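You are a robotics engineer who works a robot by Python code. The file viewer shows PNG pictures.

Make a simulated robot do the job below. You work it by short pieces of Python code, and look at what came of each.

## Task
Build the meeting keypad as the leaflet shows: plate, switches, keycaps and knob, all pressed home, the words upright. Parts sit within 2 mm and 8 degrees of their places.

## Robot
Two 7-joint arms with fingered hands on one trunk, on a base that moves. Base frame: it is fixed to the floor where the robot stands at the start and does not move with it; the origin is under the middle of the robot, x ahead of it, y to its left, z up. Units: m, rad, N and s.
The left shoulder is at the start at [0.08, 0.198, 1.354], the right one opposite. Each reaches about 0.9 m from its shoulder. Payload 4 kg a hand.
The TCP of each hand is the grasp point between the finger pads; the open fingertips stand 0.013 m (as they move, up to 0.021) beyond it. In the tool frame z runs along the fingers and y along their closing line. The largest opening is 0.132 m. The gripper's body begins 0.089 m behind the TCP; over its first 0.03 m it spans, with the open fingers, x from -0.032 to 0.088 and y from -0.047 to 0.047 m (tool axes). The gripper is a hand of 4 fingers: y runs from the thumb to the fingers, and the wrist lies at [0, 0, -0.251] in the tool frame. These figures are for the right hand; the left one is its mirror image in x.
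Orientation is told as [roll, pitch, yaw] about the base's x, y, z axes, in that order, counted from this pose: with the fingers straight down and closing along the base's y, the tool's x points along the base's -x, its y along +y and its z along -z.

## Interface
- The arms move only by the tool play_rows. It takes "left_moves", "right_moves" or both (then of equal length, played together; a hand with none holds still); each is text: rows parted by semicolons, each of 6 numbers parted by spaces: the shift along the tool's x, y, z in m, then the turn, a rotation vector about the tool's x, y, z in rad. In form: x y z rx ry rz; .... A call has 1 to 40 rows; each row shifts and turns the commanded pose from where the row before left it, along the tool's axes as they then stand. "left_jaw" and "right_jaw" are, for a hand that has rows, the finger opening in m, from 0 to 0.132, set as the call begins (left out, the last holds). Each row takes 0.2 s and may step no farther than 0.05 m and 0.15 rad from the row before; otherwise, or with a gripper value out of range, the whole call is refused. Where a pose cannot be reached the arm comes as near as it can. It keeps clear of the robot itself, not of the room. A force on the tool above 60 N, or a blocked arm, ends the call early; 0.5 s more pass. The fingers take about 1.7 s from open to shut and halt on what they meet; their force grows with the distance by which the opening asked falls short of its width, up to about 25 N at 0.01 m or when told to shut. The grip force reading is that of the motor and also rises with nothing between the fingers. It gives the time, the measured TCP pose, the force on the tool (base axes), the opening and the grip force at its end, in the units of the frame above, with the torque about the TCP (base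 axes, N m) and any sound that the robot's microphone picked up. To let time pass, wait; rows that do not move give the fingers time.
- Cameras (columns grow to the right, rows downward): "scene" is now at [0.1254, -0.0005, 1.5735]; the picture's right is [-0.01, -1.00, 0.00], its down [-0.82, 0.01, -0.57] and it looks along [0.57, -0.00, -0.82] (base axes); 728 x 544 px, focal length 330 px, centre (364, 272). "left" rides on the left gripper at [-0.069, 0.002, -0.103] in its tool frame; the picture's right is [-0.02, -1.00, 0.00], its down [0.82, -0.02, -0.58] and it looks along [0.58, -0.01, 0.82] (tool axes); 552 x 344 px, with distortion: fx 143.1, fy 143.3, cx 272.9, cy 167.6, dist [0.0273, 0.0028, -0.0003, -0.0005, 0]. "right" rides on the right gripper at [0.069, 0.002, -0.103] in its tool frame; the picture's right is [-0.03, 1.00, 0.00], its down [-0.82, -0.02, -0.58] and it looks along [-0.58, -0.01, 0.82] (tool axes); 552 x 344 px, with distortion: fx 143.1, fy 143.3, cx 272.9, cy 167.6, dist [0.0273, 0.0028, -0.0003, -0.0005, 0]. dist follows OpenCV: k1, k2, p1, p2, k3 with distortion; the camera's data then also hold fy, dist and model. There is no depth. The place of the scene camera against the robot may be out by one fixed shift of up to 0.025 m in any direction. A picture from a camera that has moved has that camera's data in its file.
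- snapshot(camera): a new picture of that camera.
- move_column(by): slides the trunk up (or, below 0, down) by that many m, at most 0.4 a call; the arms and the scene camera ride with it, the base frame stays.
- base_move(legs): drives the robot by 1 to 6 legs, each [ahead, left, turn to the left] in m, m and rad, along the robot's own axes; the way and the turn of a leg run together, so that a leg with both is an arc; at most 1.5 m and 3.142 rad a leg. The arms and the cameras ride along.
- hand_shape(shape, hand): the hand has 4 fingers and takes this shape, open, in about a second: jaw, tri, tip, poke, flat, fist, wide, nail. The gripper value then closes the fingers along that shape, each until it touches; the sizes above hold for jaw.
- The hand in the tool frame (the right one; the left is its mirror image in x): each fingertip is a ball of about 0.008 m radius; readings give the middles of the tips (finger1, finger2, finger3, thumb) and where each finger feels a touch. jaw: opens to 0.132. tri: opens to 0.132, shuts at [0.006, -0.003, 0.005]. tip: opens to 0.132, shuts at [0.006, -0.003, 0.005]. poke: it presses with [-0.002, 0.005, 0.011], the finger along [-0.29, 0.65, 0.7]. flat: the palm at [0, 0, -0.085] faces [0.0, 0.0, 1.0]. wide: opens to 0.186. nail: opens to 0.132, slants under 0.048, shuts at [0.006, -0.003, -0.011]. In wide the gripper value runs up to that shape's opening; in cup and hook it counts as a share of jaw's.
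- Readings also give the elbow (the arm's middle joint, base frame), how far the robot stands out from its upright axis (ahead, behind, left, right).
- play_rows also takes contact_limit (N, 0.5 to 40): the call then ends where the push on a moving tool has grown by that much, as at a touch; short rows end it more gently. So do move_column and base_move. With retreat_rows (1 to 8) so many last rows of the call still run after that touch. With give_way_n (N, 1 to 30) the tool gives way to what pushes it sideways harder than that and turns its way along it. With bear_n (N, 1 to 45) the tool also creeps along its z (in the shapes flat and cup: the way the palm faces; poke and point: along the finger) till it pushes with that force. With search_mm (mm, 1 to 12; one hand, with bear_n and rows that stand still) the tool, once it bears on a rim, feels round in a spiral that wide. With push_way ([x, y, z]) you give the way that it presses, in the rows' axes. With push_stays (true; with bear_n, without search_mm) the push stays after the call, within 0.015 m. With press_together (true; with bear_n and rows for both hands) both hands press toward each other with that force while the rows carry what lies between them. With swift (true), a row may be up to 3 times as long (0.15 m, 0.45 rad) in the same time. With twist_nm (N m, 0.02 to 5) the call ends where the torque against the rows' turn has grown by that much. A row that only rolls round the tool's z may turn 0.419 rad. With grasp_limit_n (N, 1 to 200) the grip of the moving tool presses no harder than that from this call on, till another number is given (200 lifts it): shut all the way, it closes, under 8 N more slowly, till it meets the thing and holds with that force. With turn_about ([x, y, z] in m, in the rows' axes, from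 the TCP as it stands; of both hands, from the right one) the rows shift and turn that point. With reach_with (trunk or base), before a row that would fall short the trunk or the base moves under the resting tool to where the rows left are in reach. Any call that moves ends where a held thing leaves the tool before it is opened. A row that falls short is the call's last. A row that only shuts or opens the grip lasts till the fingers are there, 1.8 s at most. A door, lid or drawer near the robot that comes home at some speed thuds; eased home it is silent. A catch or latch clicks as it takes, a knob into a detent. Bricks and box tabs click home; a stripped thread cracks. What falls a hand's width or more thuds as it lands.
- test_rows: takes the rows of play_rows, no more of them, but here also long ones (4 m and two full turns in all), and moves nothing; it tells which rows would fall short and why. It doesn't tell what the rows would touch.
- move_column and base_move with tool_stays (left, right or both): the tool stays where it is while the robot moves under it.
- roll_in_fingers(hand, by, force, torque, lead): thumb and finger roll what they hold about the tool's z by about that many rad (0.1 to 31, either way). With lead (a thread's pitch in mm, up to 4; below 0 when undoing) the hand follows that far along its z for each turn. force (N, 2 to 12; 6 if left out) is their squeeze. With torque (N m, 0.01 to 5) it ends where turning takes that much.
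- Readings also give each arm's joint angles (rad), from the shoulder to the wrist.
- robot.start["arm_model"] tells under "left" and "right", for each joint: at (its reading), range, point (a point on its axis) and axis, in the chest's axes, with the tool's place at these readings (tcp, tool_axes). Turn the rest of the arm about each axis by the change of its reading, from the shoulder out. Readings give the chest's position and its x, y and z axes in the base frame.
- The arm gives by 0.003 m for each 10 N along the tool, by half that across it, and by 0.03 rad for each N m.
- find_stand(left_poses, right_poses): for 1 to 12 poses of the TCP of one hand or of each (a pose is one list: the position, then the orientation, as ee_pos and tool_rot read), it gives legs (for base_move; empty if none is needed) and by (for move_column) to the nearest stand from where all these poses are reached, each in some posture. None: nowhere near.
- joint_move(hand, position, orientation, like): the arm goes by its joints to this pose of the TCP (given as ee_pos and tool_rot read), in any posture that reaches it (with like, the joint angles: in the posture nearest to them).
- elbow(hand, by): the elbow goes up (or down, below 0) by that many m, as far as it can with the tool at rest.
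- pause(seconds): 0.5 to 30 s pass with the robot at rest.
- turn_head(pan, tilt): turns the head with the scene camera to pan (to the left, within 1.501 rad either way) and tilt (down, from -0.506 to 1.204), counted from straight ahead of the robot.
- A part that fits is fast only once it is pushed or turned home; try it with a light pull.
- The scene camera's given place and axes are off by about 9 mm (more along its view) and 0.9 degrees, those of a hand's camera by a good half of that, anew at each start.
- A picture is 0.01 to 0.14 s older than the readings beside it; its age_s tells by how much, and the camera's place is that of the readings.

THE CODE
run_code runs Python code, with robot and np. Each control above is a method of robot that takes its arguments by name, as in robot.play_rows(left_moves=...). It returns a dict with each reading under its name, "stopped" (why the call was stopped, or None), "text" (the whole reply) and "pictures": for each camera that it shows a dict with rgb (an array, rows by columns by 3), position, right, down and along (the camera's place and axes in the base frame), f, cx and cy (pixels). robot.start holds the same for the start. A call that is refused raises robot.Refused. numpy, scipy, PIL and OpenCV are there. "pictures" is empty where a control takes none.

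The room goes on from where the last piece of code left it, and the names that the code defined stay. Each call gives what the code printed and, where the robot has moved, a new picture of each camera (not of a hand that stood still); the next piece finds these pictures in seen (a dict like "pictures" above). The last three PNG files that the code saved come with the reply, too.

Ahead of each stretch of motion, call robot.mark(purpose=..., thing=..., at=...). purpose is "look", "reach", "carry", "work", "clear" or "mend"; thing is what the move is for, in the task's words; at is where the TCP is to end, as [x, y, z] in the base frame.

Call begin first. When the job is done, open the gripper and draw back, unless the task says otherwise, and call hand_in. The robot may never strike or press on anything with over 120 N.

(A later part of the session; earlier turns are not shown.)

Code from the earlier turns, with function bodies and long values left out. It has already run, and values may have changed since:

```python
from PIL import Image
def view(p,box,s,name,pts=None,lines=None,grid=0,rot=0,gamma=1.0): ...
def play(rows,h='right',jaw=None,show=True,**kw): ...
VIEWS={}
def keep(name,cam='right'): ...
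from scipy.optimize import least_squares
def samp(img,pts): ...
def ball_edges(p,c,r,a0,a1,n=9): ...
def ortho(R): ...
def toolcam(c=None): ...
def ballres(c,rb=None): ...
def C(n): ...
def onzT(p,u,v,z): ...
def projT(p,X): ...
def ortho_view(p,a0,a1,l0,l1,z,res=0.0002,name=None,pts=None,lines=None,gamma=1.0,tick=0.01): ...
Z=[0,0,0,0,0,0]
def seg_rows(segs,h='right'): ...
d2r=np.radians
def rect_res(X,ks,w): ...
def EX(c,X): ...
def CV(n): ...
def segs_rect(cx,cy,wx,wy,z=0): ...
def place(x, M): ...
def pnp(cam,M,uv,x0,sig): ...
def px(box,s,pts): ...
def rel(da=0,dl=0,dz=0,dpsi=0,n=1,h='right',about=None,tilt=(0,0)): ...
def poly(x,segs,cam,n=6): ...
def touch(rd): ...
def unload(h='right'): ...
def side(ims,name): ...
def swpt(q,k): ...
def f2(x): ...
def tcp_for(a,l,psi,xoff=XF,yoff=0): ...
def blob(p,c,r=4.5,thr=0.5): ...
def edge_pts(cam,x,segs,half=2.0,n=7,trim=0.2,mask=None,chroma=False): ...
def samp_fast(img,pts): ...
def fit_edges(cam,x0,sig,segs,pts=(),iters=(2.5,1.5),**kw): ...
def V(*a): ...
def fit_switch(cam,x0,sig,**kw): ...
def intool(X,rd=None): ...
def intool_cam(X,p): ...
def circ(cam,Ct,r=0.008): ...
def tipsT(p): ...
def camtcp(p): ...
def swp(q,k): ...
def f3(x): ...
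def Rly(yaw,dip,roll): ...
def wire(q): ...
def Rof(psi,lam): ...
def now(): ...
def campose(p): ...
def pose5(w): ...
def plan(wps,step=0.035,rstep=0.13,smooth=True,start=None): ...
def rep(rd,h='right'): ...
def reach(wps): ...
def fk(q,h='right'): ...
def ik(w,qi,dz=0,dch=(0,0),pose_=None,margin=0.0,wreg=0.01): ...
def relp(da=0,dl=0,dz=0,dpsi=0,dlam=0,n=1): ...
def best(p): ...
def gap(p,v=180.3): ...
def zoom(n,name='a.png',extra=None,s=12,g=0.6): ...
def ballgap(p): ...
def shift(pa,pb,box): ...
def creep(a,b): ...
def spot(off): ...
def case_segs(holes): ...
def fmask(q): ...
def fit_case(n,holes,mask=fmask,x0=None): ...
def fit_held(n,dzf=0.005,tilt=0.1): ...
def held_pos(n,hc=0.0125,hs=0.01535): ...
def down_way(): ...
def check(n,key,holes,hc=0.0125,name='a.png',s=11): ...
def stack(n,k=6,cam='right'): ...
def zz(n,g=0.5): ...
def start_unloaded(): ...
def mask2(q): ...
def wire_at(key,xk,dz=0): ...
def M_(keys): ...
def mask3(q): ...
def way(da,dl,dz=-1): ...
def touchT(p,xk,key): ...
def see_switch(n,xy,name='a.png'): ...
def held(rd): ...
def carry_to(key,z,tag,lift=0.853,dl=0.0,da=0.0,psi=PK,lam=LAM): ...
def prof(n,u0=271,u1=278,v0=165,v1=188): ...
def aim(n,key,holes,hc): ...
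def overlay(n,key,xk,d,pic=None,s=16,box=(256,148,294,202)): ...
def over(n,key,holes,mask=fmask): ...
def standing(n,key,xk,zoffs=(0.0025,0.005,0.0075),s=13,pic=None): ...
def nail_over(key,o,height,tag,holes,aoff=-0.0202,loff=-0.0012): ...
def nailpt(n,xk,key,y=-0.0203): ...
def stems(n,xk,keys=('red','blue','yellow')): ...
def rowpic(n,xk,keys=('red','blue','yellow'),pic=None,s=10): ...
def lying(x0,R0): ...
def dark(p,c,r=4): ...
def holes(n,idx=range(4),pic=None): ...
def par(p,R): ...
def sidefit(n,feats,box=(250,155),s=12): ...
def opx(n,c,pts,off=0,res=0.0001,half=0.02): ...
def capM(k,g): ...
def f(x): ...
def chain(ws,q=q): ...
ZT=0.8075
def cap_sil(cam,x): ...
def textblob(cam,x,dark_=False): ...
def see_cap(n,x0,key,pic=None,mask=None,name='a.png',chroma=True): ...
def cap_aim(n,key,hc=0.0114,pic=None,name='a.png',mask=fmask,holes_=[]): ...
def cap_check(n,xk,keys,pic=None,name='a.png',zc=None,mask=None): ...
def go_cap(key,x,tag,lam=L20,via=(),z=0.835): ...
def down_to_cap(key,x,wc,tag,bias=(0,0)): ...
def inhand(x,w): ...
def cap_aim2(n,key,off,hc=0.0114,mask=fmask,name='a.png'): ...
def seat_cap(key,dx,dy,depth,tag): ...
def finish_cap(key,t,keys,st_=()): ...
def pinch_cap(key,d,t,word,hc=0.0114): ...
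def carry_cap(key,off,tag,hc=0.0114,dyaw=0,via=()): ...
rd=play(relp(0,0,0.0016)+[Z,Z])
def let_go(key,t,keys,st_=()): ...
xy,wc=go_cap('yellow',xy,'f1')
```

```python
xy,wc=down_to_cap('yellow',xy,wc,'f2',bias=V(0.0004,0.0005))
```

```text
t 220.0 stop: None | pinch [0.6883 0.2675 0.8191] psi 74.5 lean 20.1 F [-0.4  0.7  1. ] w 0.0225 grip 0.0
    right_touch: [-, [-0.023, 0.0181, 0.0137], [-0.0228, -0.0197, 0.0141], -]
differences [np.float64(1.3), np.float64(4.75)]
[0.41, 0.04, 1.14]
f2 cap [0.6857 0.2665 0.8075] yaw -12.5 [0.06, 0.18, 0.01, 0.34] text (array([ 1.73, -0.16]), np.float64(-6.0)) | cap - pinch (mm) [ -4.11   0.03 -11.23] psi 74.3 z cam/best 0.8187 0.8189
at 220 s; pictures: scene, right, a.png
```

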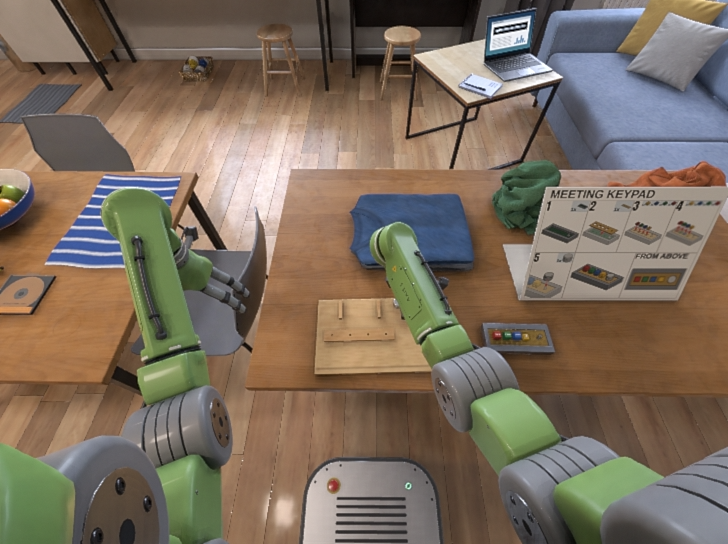

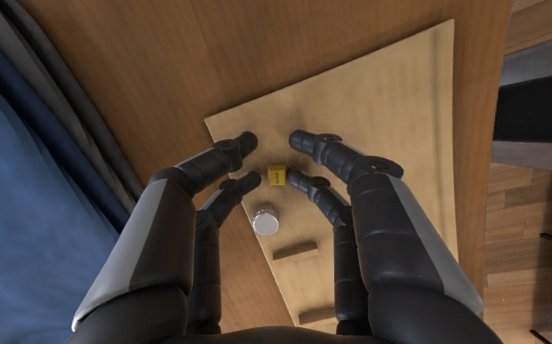

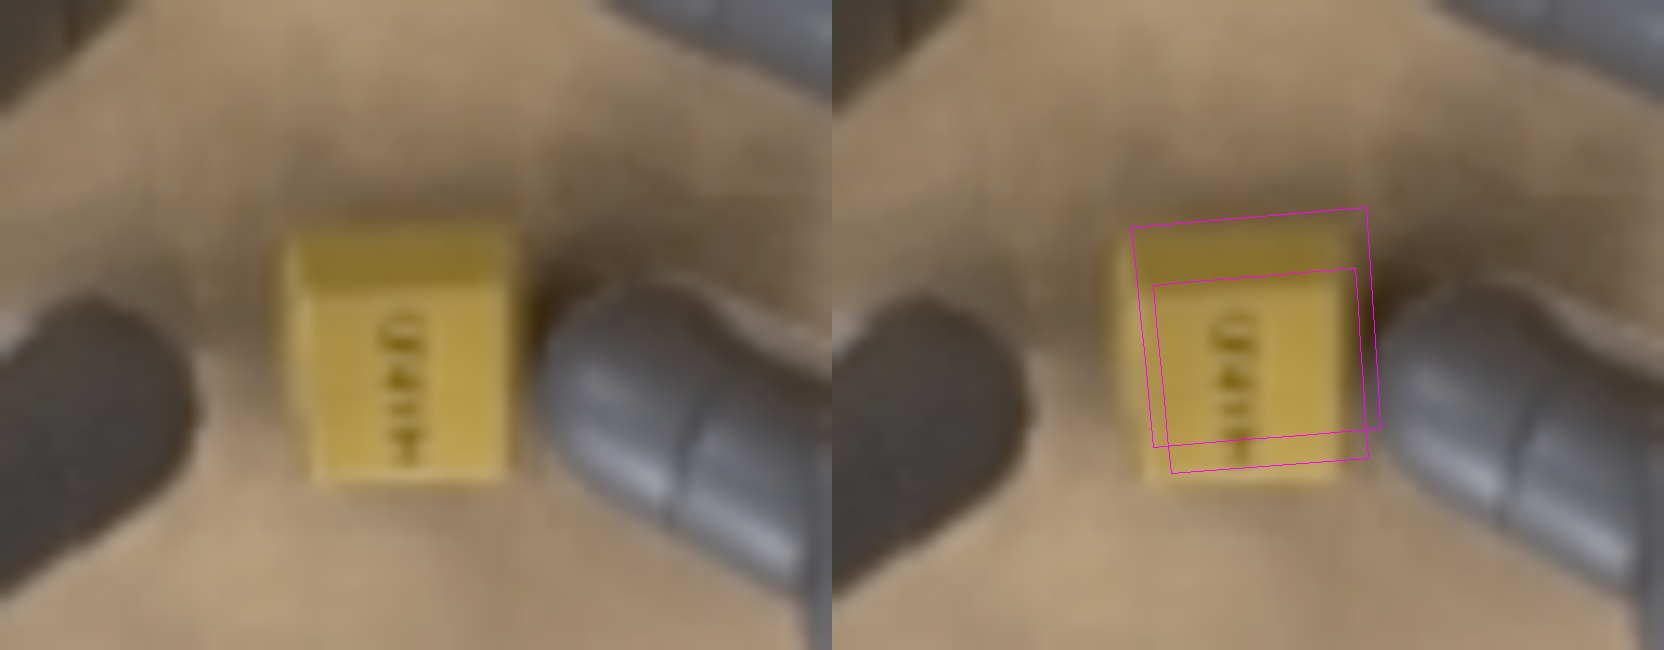

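```python
rd=play(relp(-0.0019,0.0010,0.0010)+[Z],show=True); keep('f2b')
im0=view(VIEWS['f2b'],(250,155,300,200),12,None,gamma=0.6)
xh,wh=pinch_cap('yellow',(0,0,0),'f','HAND'); off=inhand(xh,wh); print(off)
side([im0]+[view(VIEWS[n],(250,155,300,200),12,None,gamma=0.6) for n in ('f3','f4s')],'b.png')
```

```text
t 220.6 stop: None | pinch [0.6864 0.2675 0.8188] psi 74.5 lean 20.1 F [ 0.5 -0.1 -0.1] w 0.023 grip 0.1
t 222.2 stop: None | pinch [0.6881 0.2679 0.8192] psi 74.5 lean 20.1 F [0.3 0.7 0.7] w 0.0012 grip 1.7
    right_touch: [-, [-0.0192, 0.008, 0.0064], [-0.019, -0.0077, 0.0067], -]
[[0.0182, 0.0077, 0.0048], [-0.0177, 0.014, 0.0063], [-0.0184, -0.0134, 0.0066], [0.0185, -0.0074, 0.0049]]
t 222.7 stop: None | pinch [0.6858 0.2682 0.8239] psi 74.5 lean 20.1 F [-0.3  0.2 -0.6] w 0.0017 grip 1.6
    right_touch: [-, [-0.0185, 0.0078, 0.0069], [-0.019, -0.0074, 0.0071], -]
differences [np.float64(2.94), np.float64(3.7), np.float64(2.32)]
[[0.0182, 0.0077, 0.0048], [-0.0177, 0.014, 0.0063], [-0.0184, -0.0134, 0.0066], [0.0185, -0.0074, 0.0049]]
f4 cap [0.6836 0.2658 0.8114] yaw -8.5 [0.15, 0.18, -0.05, 0.57] text (array([ 1.2 , -2.53]), np.float64(-9.8)) | cap - pinch (mm) [ -2.44  -0.83 -11.4 ] psi 74.4 z cam/best 0.8228 0.8234
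[-0.0021 -0.0015]
at 223 s; pictures: scene, right, a.png, b.png
```

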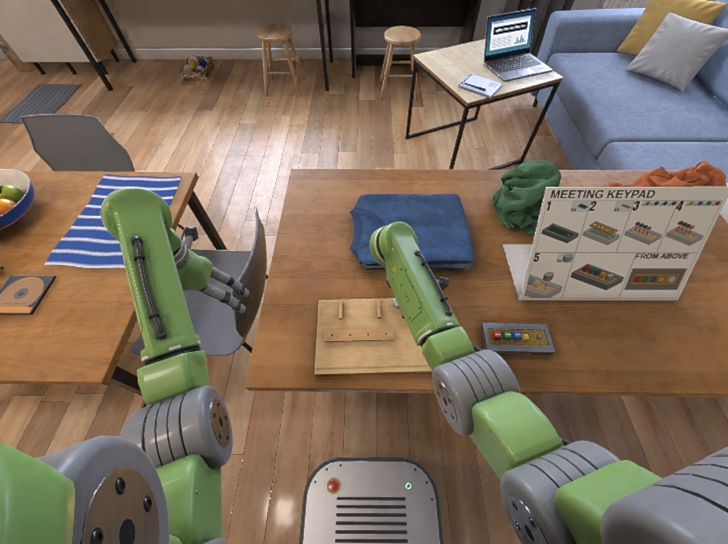

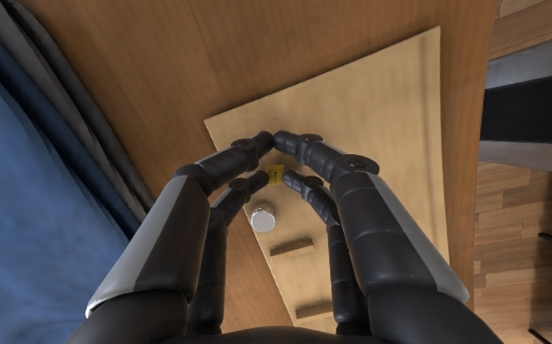

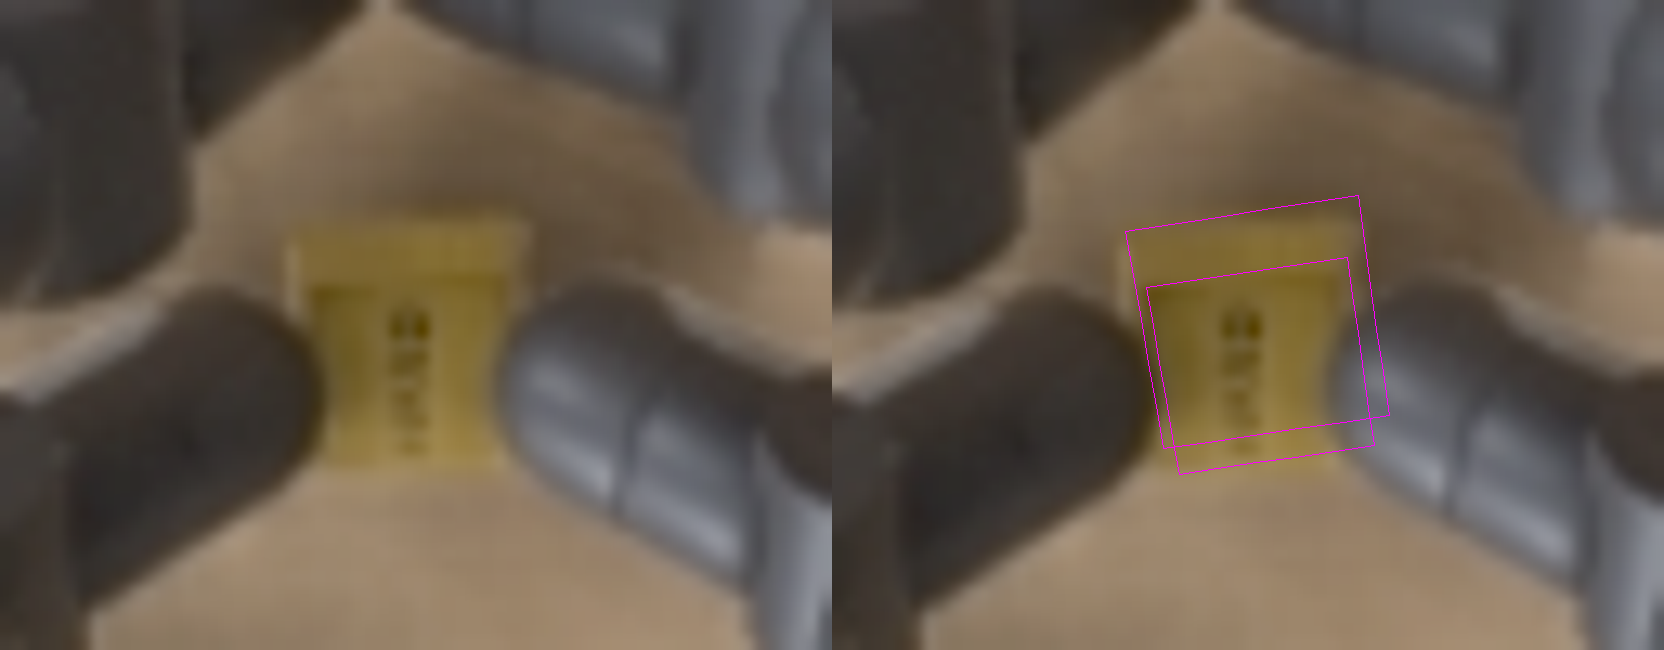

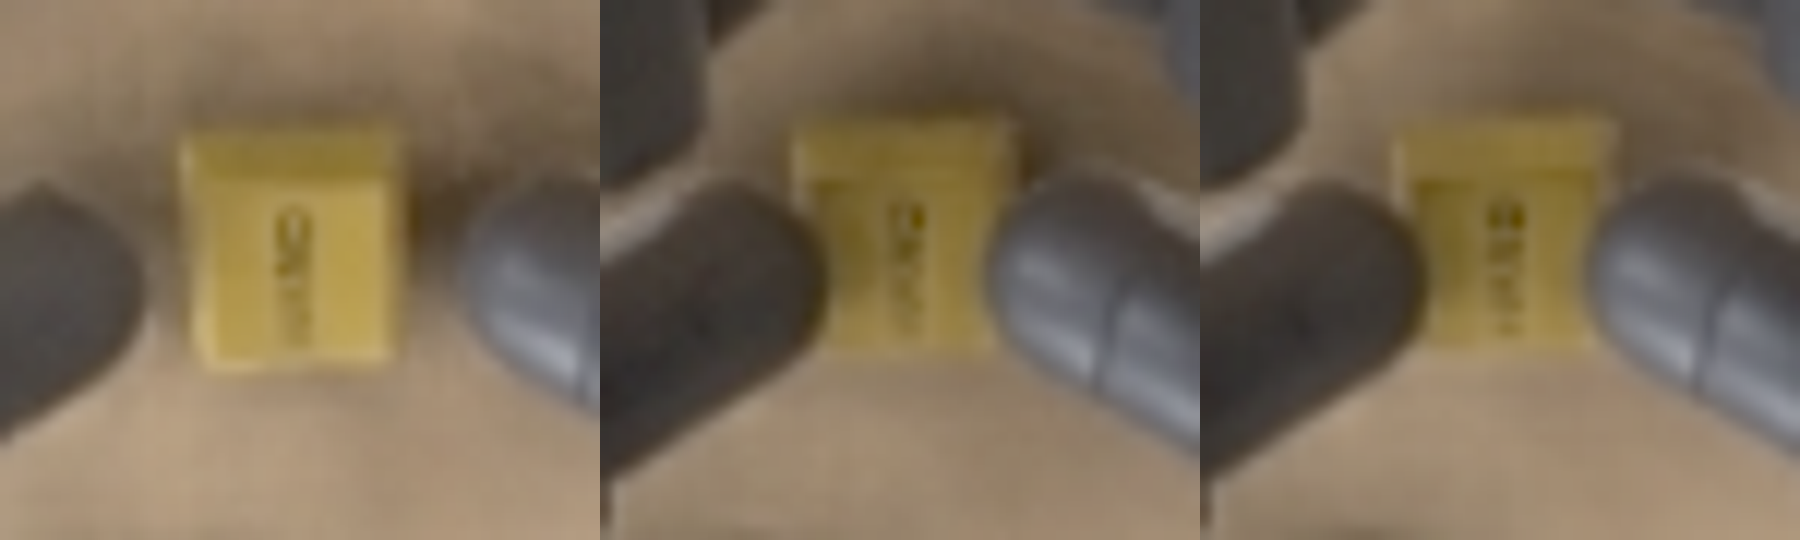

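```python
off=V(-0.00055,-0.00055)
d,xk=carry_cap('yellow',off,'f5',hc=0.0117)
```

```text
t 226.3 stop: None | pinch [0.612  0.0018 0.8456] psi 88.0 lean 19.8 F [-0.2  1.   0.3] w 0.0017 grip 2.4
    right_touch: [-, [-0.0194, 0.0082, 0.0067], [-0.0188, -0.0072, 0.007], -]
differences [np.float64(4.92), np.float64(3.15), np.float64(4.73)]
f5 pinch over hole (mm) [ 0.76 -0.38 24.05] yaw hand-case -0.3 case [0.6124 0.0187 0.8218] -1.65
   cap foot over hole (mm) [ 0.21 -0.93 12.35] text (array([ 0.09, -2.45]), np.float64(2.0))
at 226 s; pictures: scene, right, a.png
```

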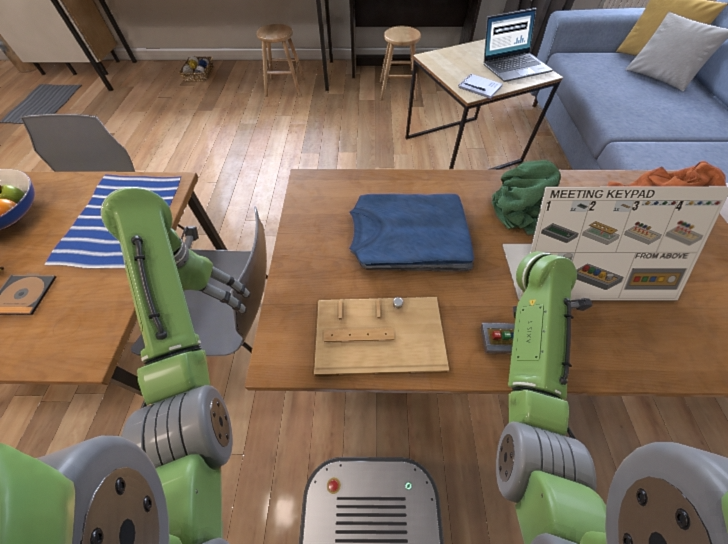

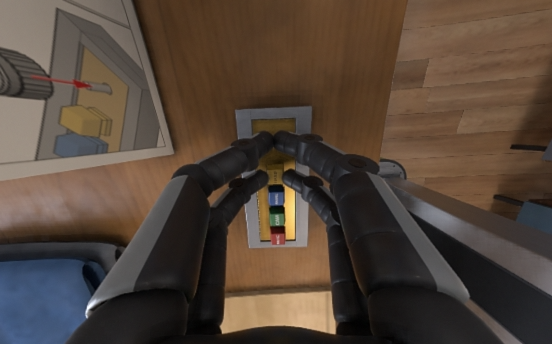

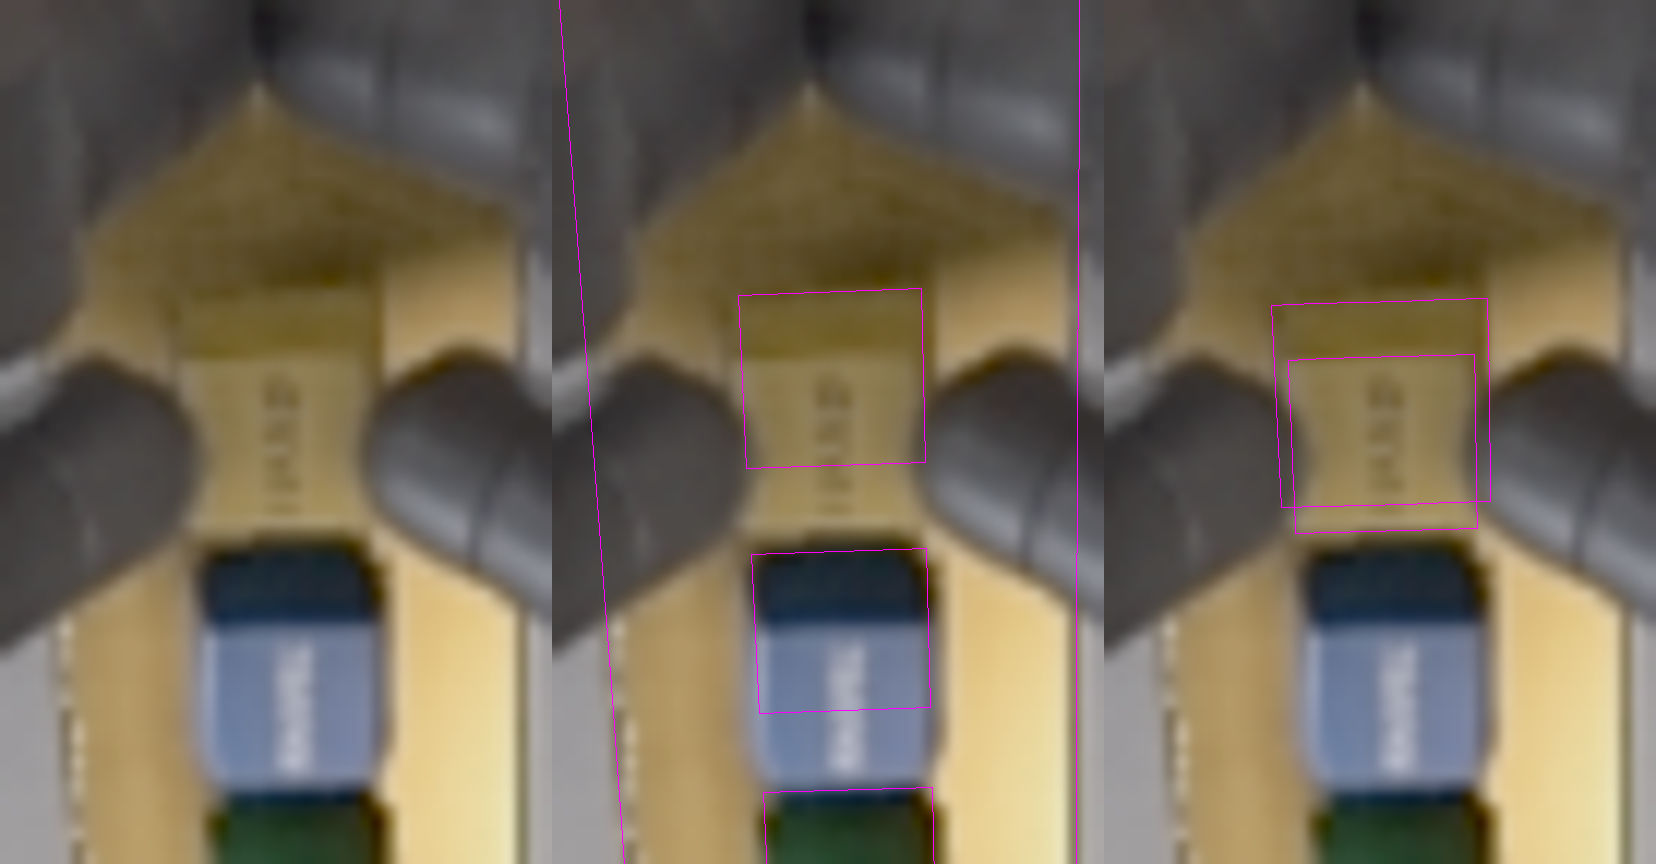

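```python
rd=play(relp(-0.0004,0.0009,-0.002,dpsi=d2r(0.3),n=2)+[Z]); keep('f6')
d,xk=cap_aim2('f6','yellow',off,0.0117)
```

```text
t 227.0 stop: None | pinch [0.6124 0.001  0.8442] psi 88.6 lean 19.8 F [0.8 0.9 1.4] w 0.0017 grip 1.9
    right_touch: [-, [-0.0193, 0.0088, 0.0068], [-0.019, -0.0074, 0.0072], -]
f6 pinch over hole (mm) [ 0.61  1.02 22.26] yaw hand-case 0.3 case [0.6121 0.0177 0.8194] -1.70
   cap foot over hole (mm) [ 0.06  0.47 10.56] text (array([-0.02, -2.45]), np.float64(0.3))
at 227 s; pictures: scene, a.png
```

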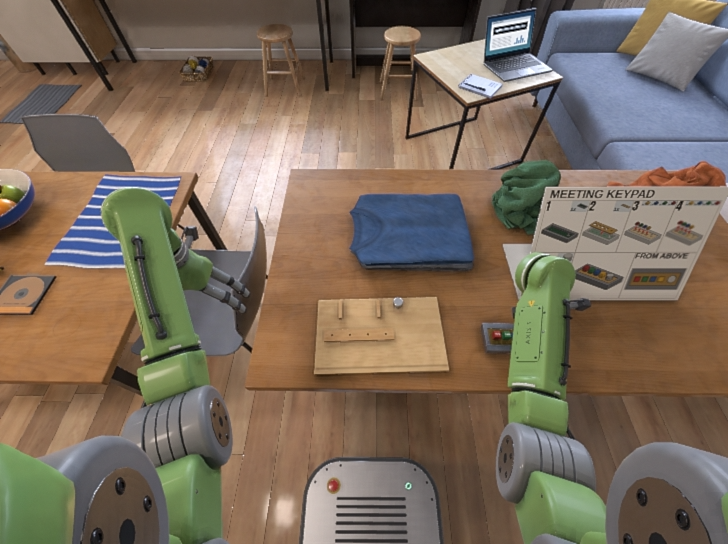

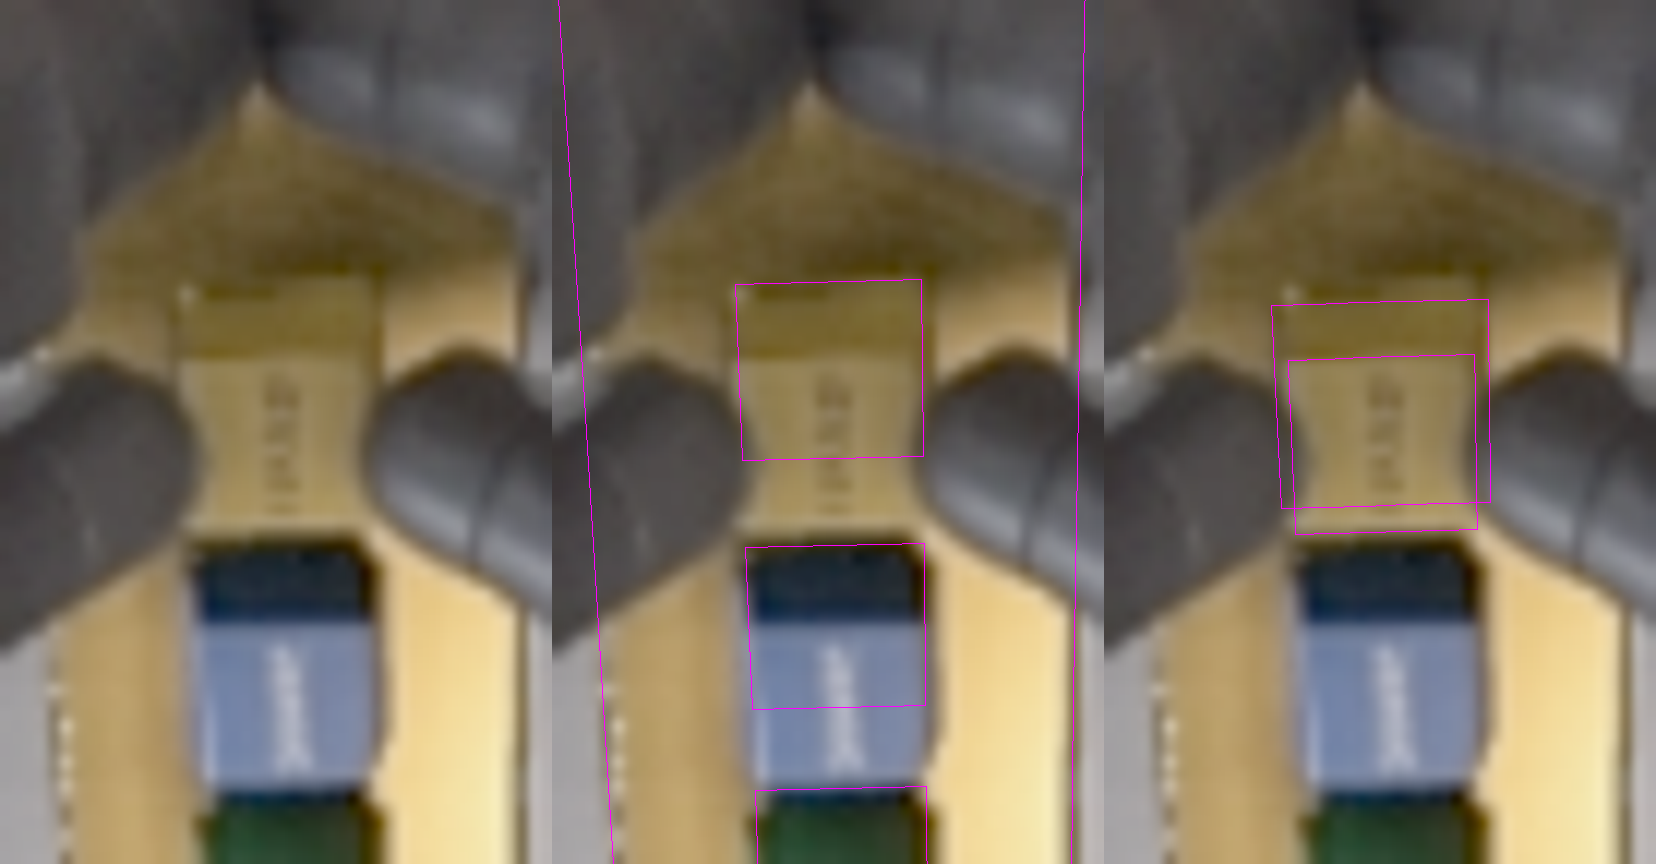

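```python
rd=seat_cap('yellow',-0.0003,-0.0003,0.0056,'f7')
d,xk=cap_aim2('f7','yellow',off,0.0117,name='b.png')
if 'snap' in rd['text']: xk=finish_cap('yellow','f',['red','green','blue','yellow'])
```

```text
t 228.5 stop: stopped in row 5 (right hand): the force on the tool changed by as much as was asked; the commanded pose now lies on the row's line, as far along as the tool got | pinch [0.6112 0.0012 0.8419] psi 88.6 lean 19.8 F [-0.5 -1.  -1. ] w 0.0014 grip 2.2
    right_touch: [-, [-0.019, 0.0081, 0.0074], [-0.0186, -0.0051, 0.0065], -]
    heard: snap
None
f7 pinch over hole (mm) [ 0.05  0.88 18.73] yaw hand-case 0.2 case [0.6129 0.019  0.8208] -1.73
   cap foot over hole (mm) [-0.5   0.33  7.03] text (array([ 0.09, -2.14]), np.float64(7.6))
t 229.9 stop: None | pinch [0.6118 0.0022 0.837 ] psi 88.5 lean 19.9 F [-0.6 -0.7  8.1] w 0.0009 grip 6.5
    right_touch: [-, [-0.0187, 0.0076, 0.0056], [-0.0184, -0.007, 0.0059], -]
f8 pinch over hole (mm) [ 0.19  0.73 16.68] yaw hand-case 0.2 case [0.6116 0.0187 0.8204] -1.71
t 230.8 stop: None | pinch [0.6116 0.0021 0.8404] psi 88.5 lean 19.8 F [-0.6 -0.3 -2.3] w 0.0008 grip 7.3
    right_touch: [-, [-0.0192, 0.008, 0.0053], [-0.018, -0.007, 0.0068], -]
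pull [0.38, -0.35, -1.3]
t 232.0 stop: None | pinch [0.6117 0.0027 0.8398] psi 88.5 lean 19.8 F [-0.3  0.4 -0.1] w 0.0228 grip 0.2
differences [np.float64(1.07), np.float64(3.64), np.float64(4.33)]
f9 pinch over hole (mm) [ 0.16  1.38 18.42] yaw hand-case 0.1 case [0.6119 0.0183 0.8207] -1.56
red top off (mm) [-0.42  0.25] yaw 1.7 [0.02, -0.13, 0.04, -0.11] text (array([-0.21,  0.71]), np.float64(3.2))
green top off (mm) [-1.11  0.36] yaw -1.6 [0.02, -0.23, 0.06, -0.27] text (array([-0.48, -0.07]), np.float64(1.9))
blue top off (mm) [-0.05  0.08] yaw -1.2 [0.01, 0.04, -0.0, -0.79] text (array([-0.33,  0.53]), np.float64(-1.2))
yellow top off (mm) [-0.18  0.08] yaw 0.1 [-0.11, -0.12, -0.13, -0.12] text (array([-0.65, -1.62]), np.float64(-1.2))
at 232 s; pictures: scene, right, b.png, a.png
```

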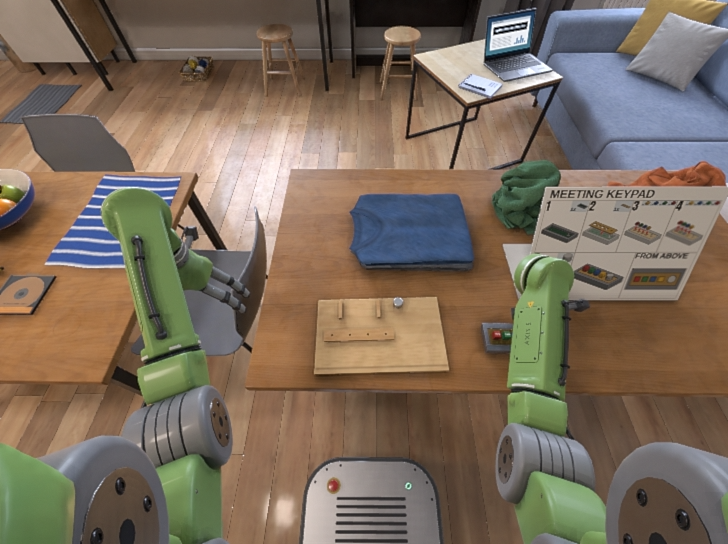

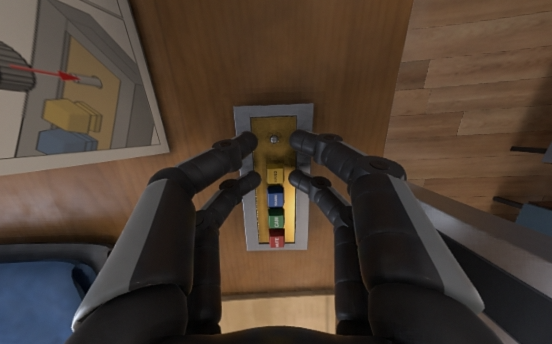

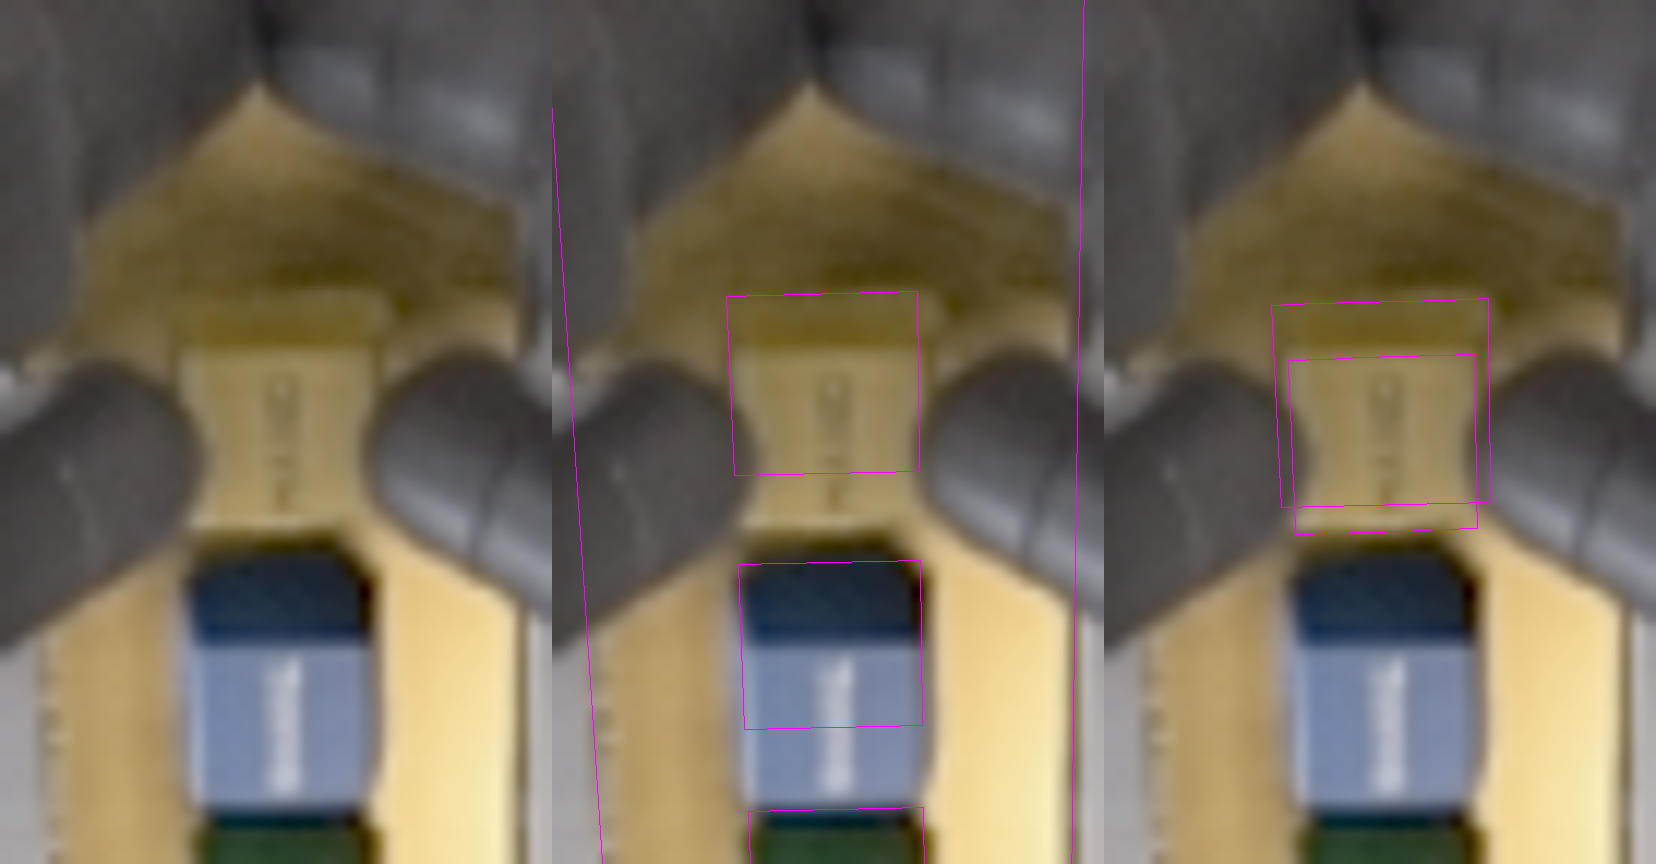

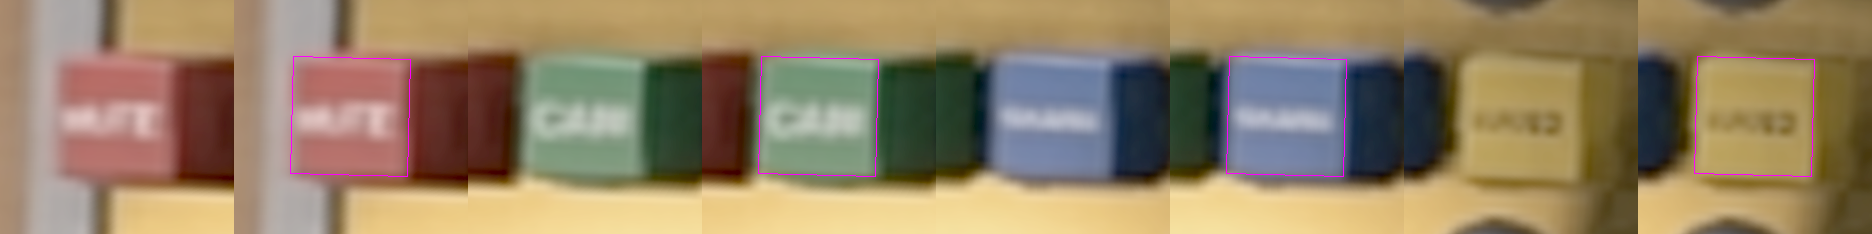

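```python
KN=V(0.710,0.3066,0.816); ims=[]
for n in ['t10s','t9s','t5s','c2s','f2s','r5','r4','y3']:
    p=VIEWS[n]; uv=projT(C(n),KN)[0].astype(int); print(n,uv)
    if 0<uv[0]<552 and 0<uv[1]<344: ims.append(view(p,(uv[0]-32,uv[1]-28,uv[0]+32,uv[1]+28),7,None,gamma=0.75))
side(ims[:4],'a1.png'); side(ims[4:],'a2.png')
A=Image.open('a1.png');B=Image.open('a2.png'); o=Image.new('RGB',(A.width,A.height*2)); o.paste(A,(0,0)); o.paste(B,(0,A.height)); o.save('a.png')
ims=[]
for n in ['y13s','y14','c9s','c11s','d9s','e9s','f9s']:
    uv=projT(C(n),V(*spot(-0.05),0.828))[0].astype(int); ims.append(view(VIEWS[n],(uv[0]-11,uv[1]-18,uv[0]+11,uv[1]+18),12,None,gamma=0.7))
side(ims,'b.png')
view(VIEWS['f9s'],(0,20,170,175),6,'c.png',rot=-90);
```

```text
t10s [426  70]
t9s [374 118]
t5s [381 138]
c2s [269 248]
f2s [267 218]
r5 [511 132]
r4 [482 121]
y3 [161  20]
at 232 s; pictures: a.png, b.png, c.png
```

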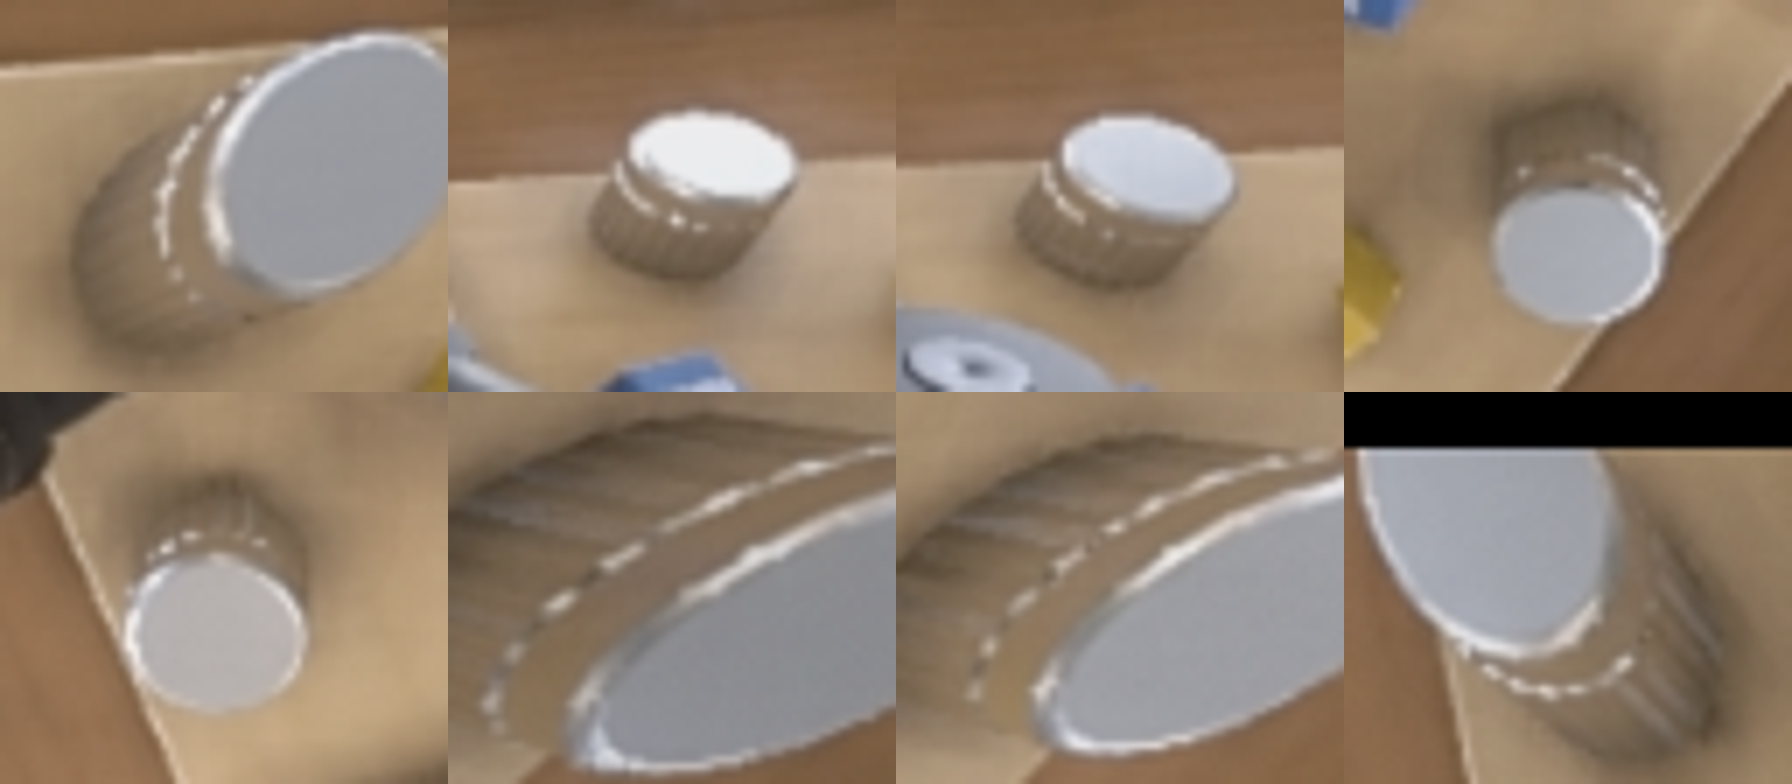

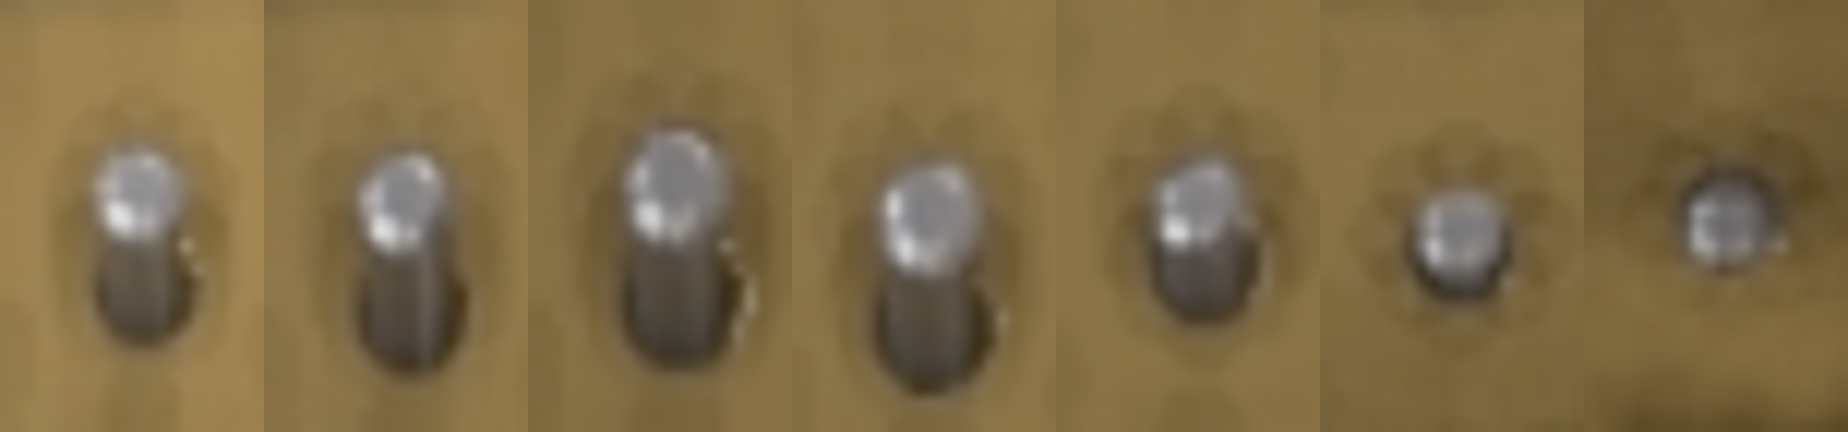

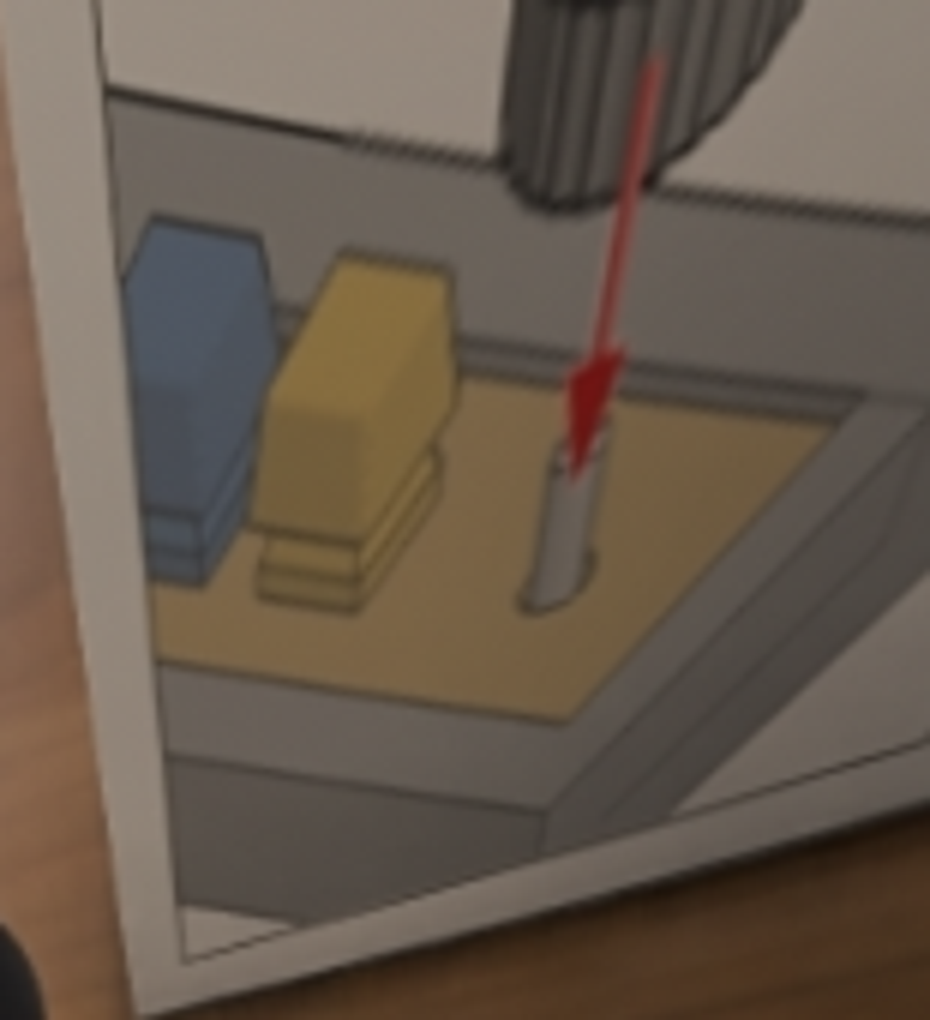

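```python
def knob_edges(cam,x,r,half=3,n=48,mask=None):
    img=np.log(cam['rgb'].astype(float)+8); ch=(img[...,2]-img[...,0])[...,None]*np.ones(3); out=[]
    for th in np.linspace(0,2*np.pi,n,endpoint=False):
        u=V(np.cos(th),np.sin(th),0); q=projT(cam,np.array([x+r*u,x+(r+0.001)*u])); nn=(q[1]-q[0]); nn/=np.linalg.norm(nn)
        if not(5<q[0,0]<546 and 5<q[0,1]<338) or (mask and not mask(q[0])): continue
        t=np.arange(-half,half+.01,0.1); v=samp_fast(ch,q[0]+t[:,None]*nn)[:,0]; g=-np.gradient(v); i=np.argmax(g)
        if 0<i<len(t)-1 and g[i]>0.006: out.append(q[0]+t[i]*nn)
    return np.array(out)
names=['t10','t9','t5','c2','c1','f2','f1','f4']; x=np.r_[0.7114,0.3066,0.8227,0.0128]
cams={n:dict(C(n),rgb=VIEWS[n+'s']['rgb']) for n in names}
for half in (4,2.5):
    E={n:knob_edges(cams[n],x[:3],x[3],half) for n in names}
    def f(y):
        r=[]
        for i,n in enumerate(names):
            c=y[:3]+y[4+3*i:7+3*i]; P_=np.array([onzT(cams[n],*q,c[2]) for q in E[n]]); r+=[(np.linalg.norm(P_[:,:2]-c[:2],axis=1)-y[3])/0.0006,y[4+3*i:7+3*i]/0.001]
        return np.concatenate(r)
    s=least_squares(f,np.r_[x,np.zeros(24)],x_scale=1e-3,loss='soft_l1',max_nfev=15); x=s.x[:4]; print(x)
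KX=x.copy(); ims=[]
th=np.linspace(0,2*np.pi,40); ring=lambda c,r: c+r*np.c_[np.cos(th),np.sin(th),0*th]
for i,n in enumerate(names):
    if n in('t10','t9','c2','f2'):
        c=x[:3]+s.x[4+3*i:7+3*i]; uv=projT(cams[n],c-[0,0,0.007])[0].astype(int)
        ims.append(view(cams[n],(uv[0]-32,uv[1]-28,uv[0]+32,uv[1]+28),7,None,gamma=0.75,lines=[projT(cams[n],ring(c,x[3])),projT(cams[n],ring(c-[0,0,x[2]-ZT],0.013))]))
side(ims,'a.png')
for n,m in [('c11',mask3),('d9',mask3),('e9',mask3),('f9',mask3),('y13',fmask)]:
    o_,xk_,w_=over(n,'knob',[],m); t=place(xk_,V(0,-0.05,0))[0]; cam=C(n); c=blob(cam,projT(cam,t+[0,0,0.0112])[0],r=5,thr=0.25); print('    shaft top off',np.round((onzT(cam,*c,t[2]+0.0112)-t)*1000,2))
```

```text
[0.7107 0.3069 0.8247 0.013 ]
[0.7107 0.3066 0.8246 0.0129]
c11 pinch over hole (mm) [  3.03 104.49  19.47] yaw hand-case 0.3 case [0.6123 0.0193 0.8204] -1.65
    shaft top off [ 0.86  0.28 11.2 ]
d9 pinch over hole (mm) [ 1.07 79.97 18.18] yaw hand-case 0.5 case [0.612  0.0187 0.8218] -1.69
    shaft top off [ 0.74  0.32 11.2 ]
e9 pinch over hole (mm) [ 0.14 55.75 22.17] yaw hand-case 0.4 case [0.6128 0.0191 0.8217] -1.69
    shaft top off [ 0.32 -0.   11.2 ]
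f9 pinch over hole (mm) [ 1.03 33.37 18.43] yaw hand-case 0.1 case [0.6119 0.0183 0.8207] -1.56
    shaft top off [ 0.8   0.01 11.2 ]
y13 pinch over hole (mm) [  2.31 105.18  26.11] yaw hand-case -0.5 case [0.6119 0.018  0.8202] -1.53
    shaft top off [ 0.48  0.34 11.2 ]
at 232 s; pictures: a.png
```

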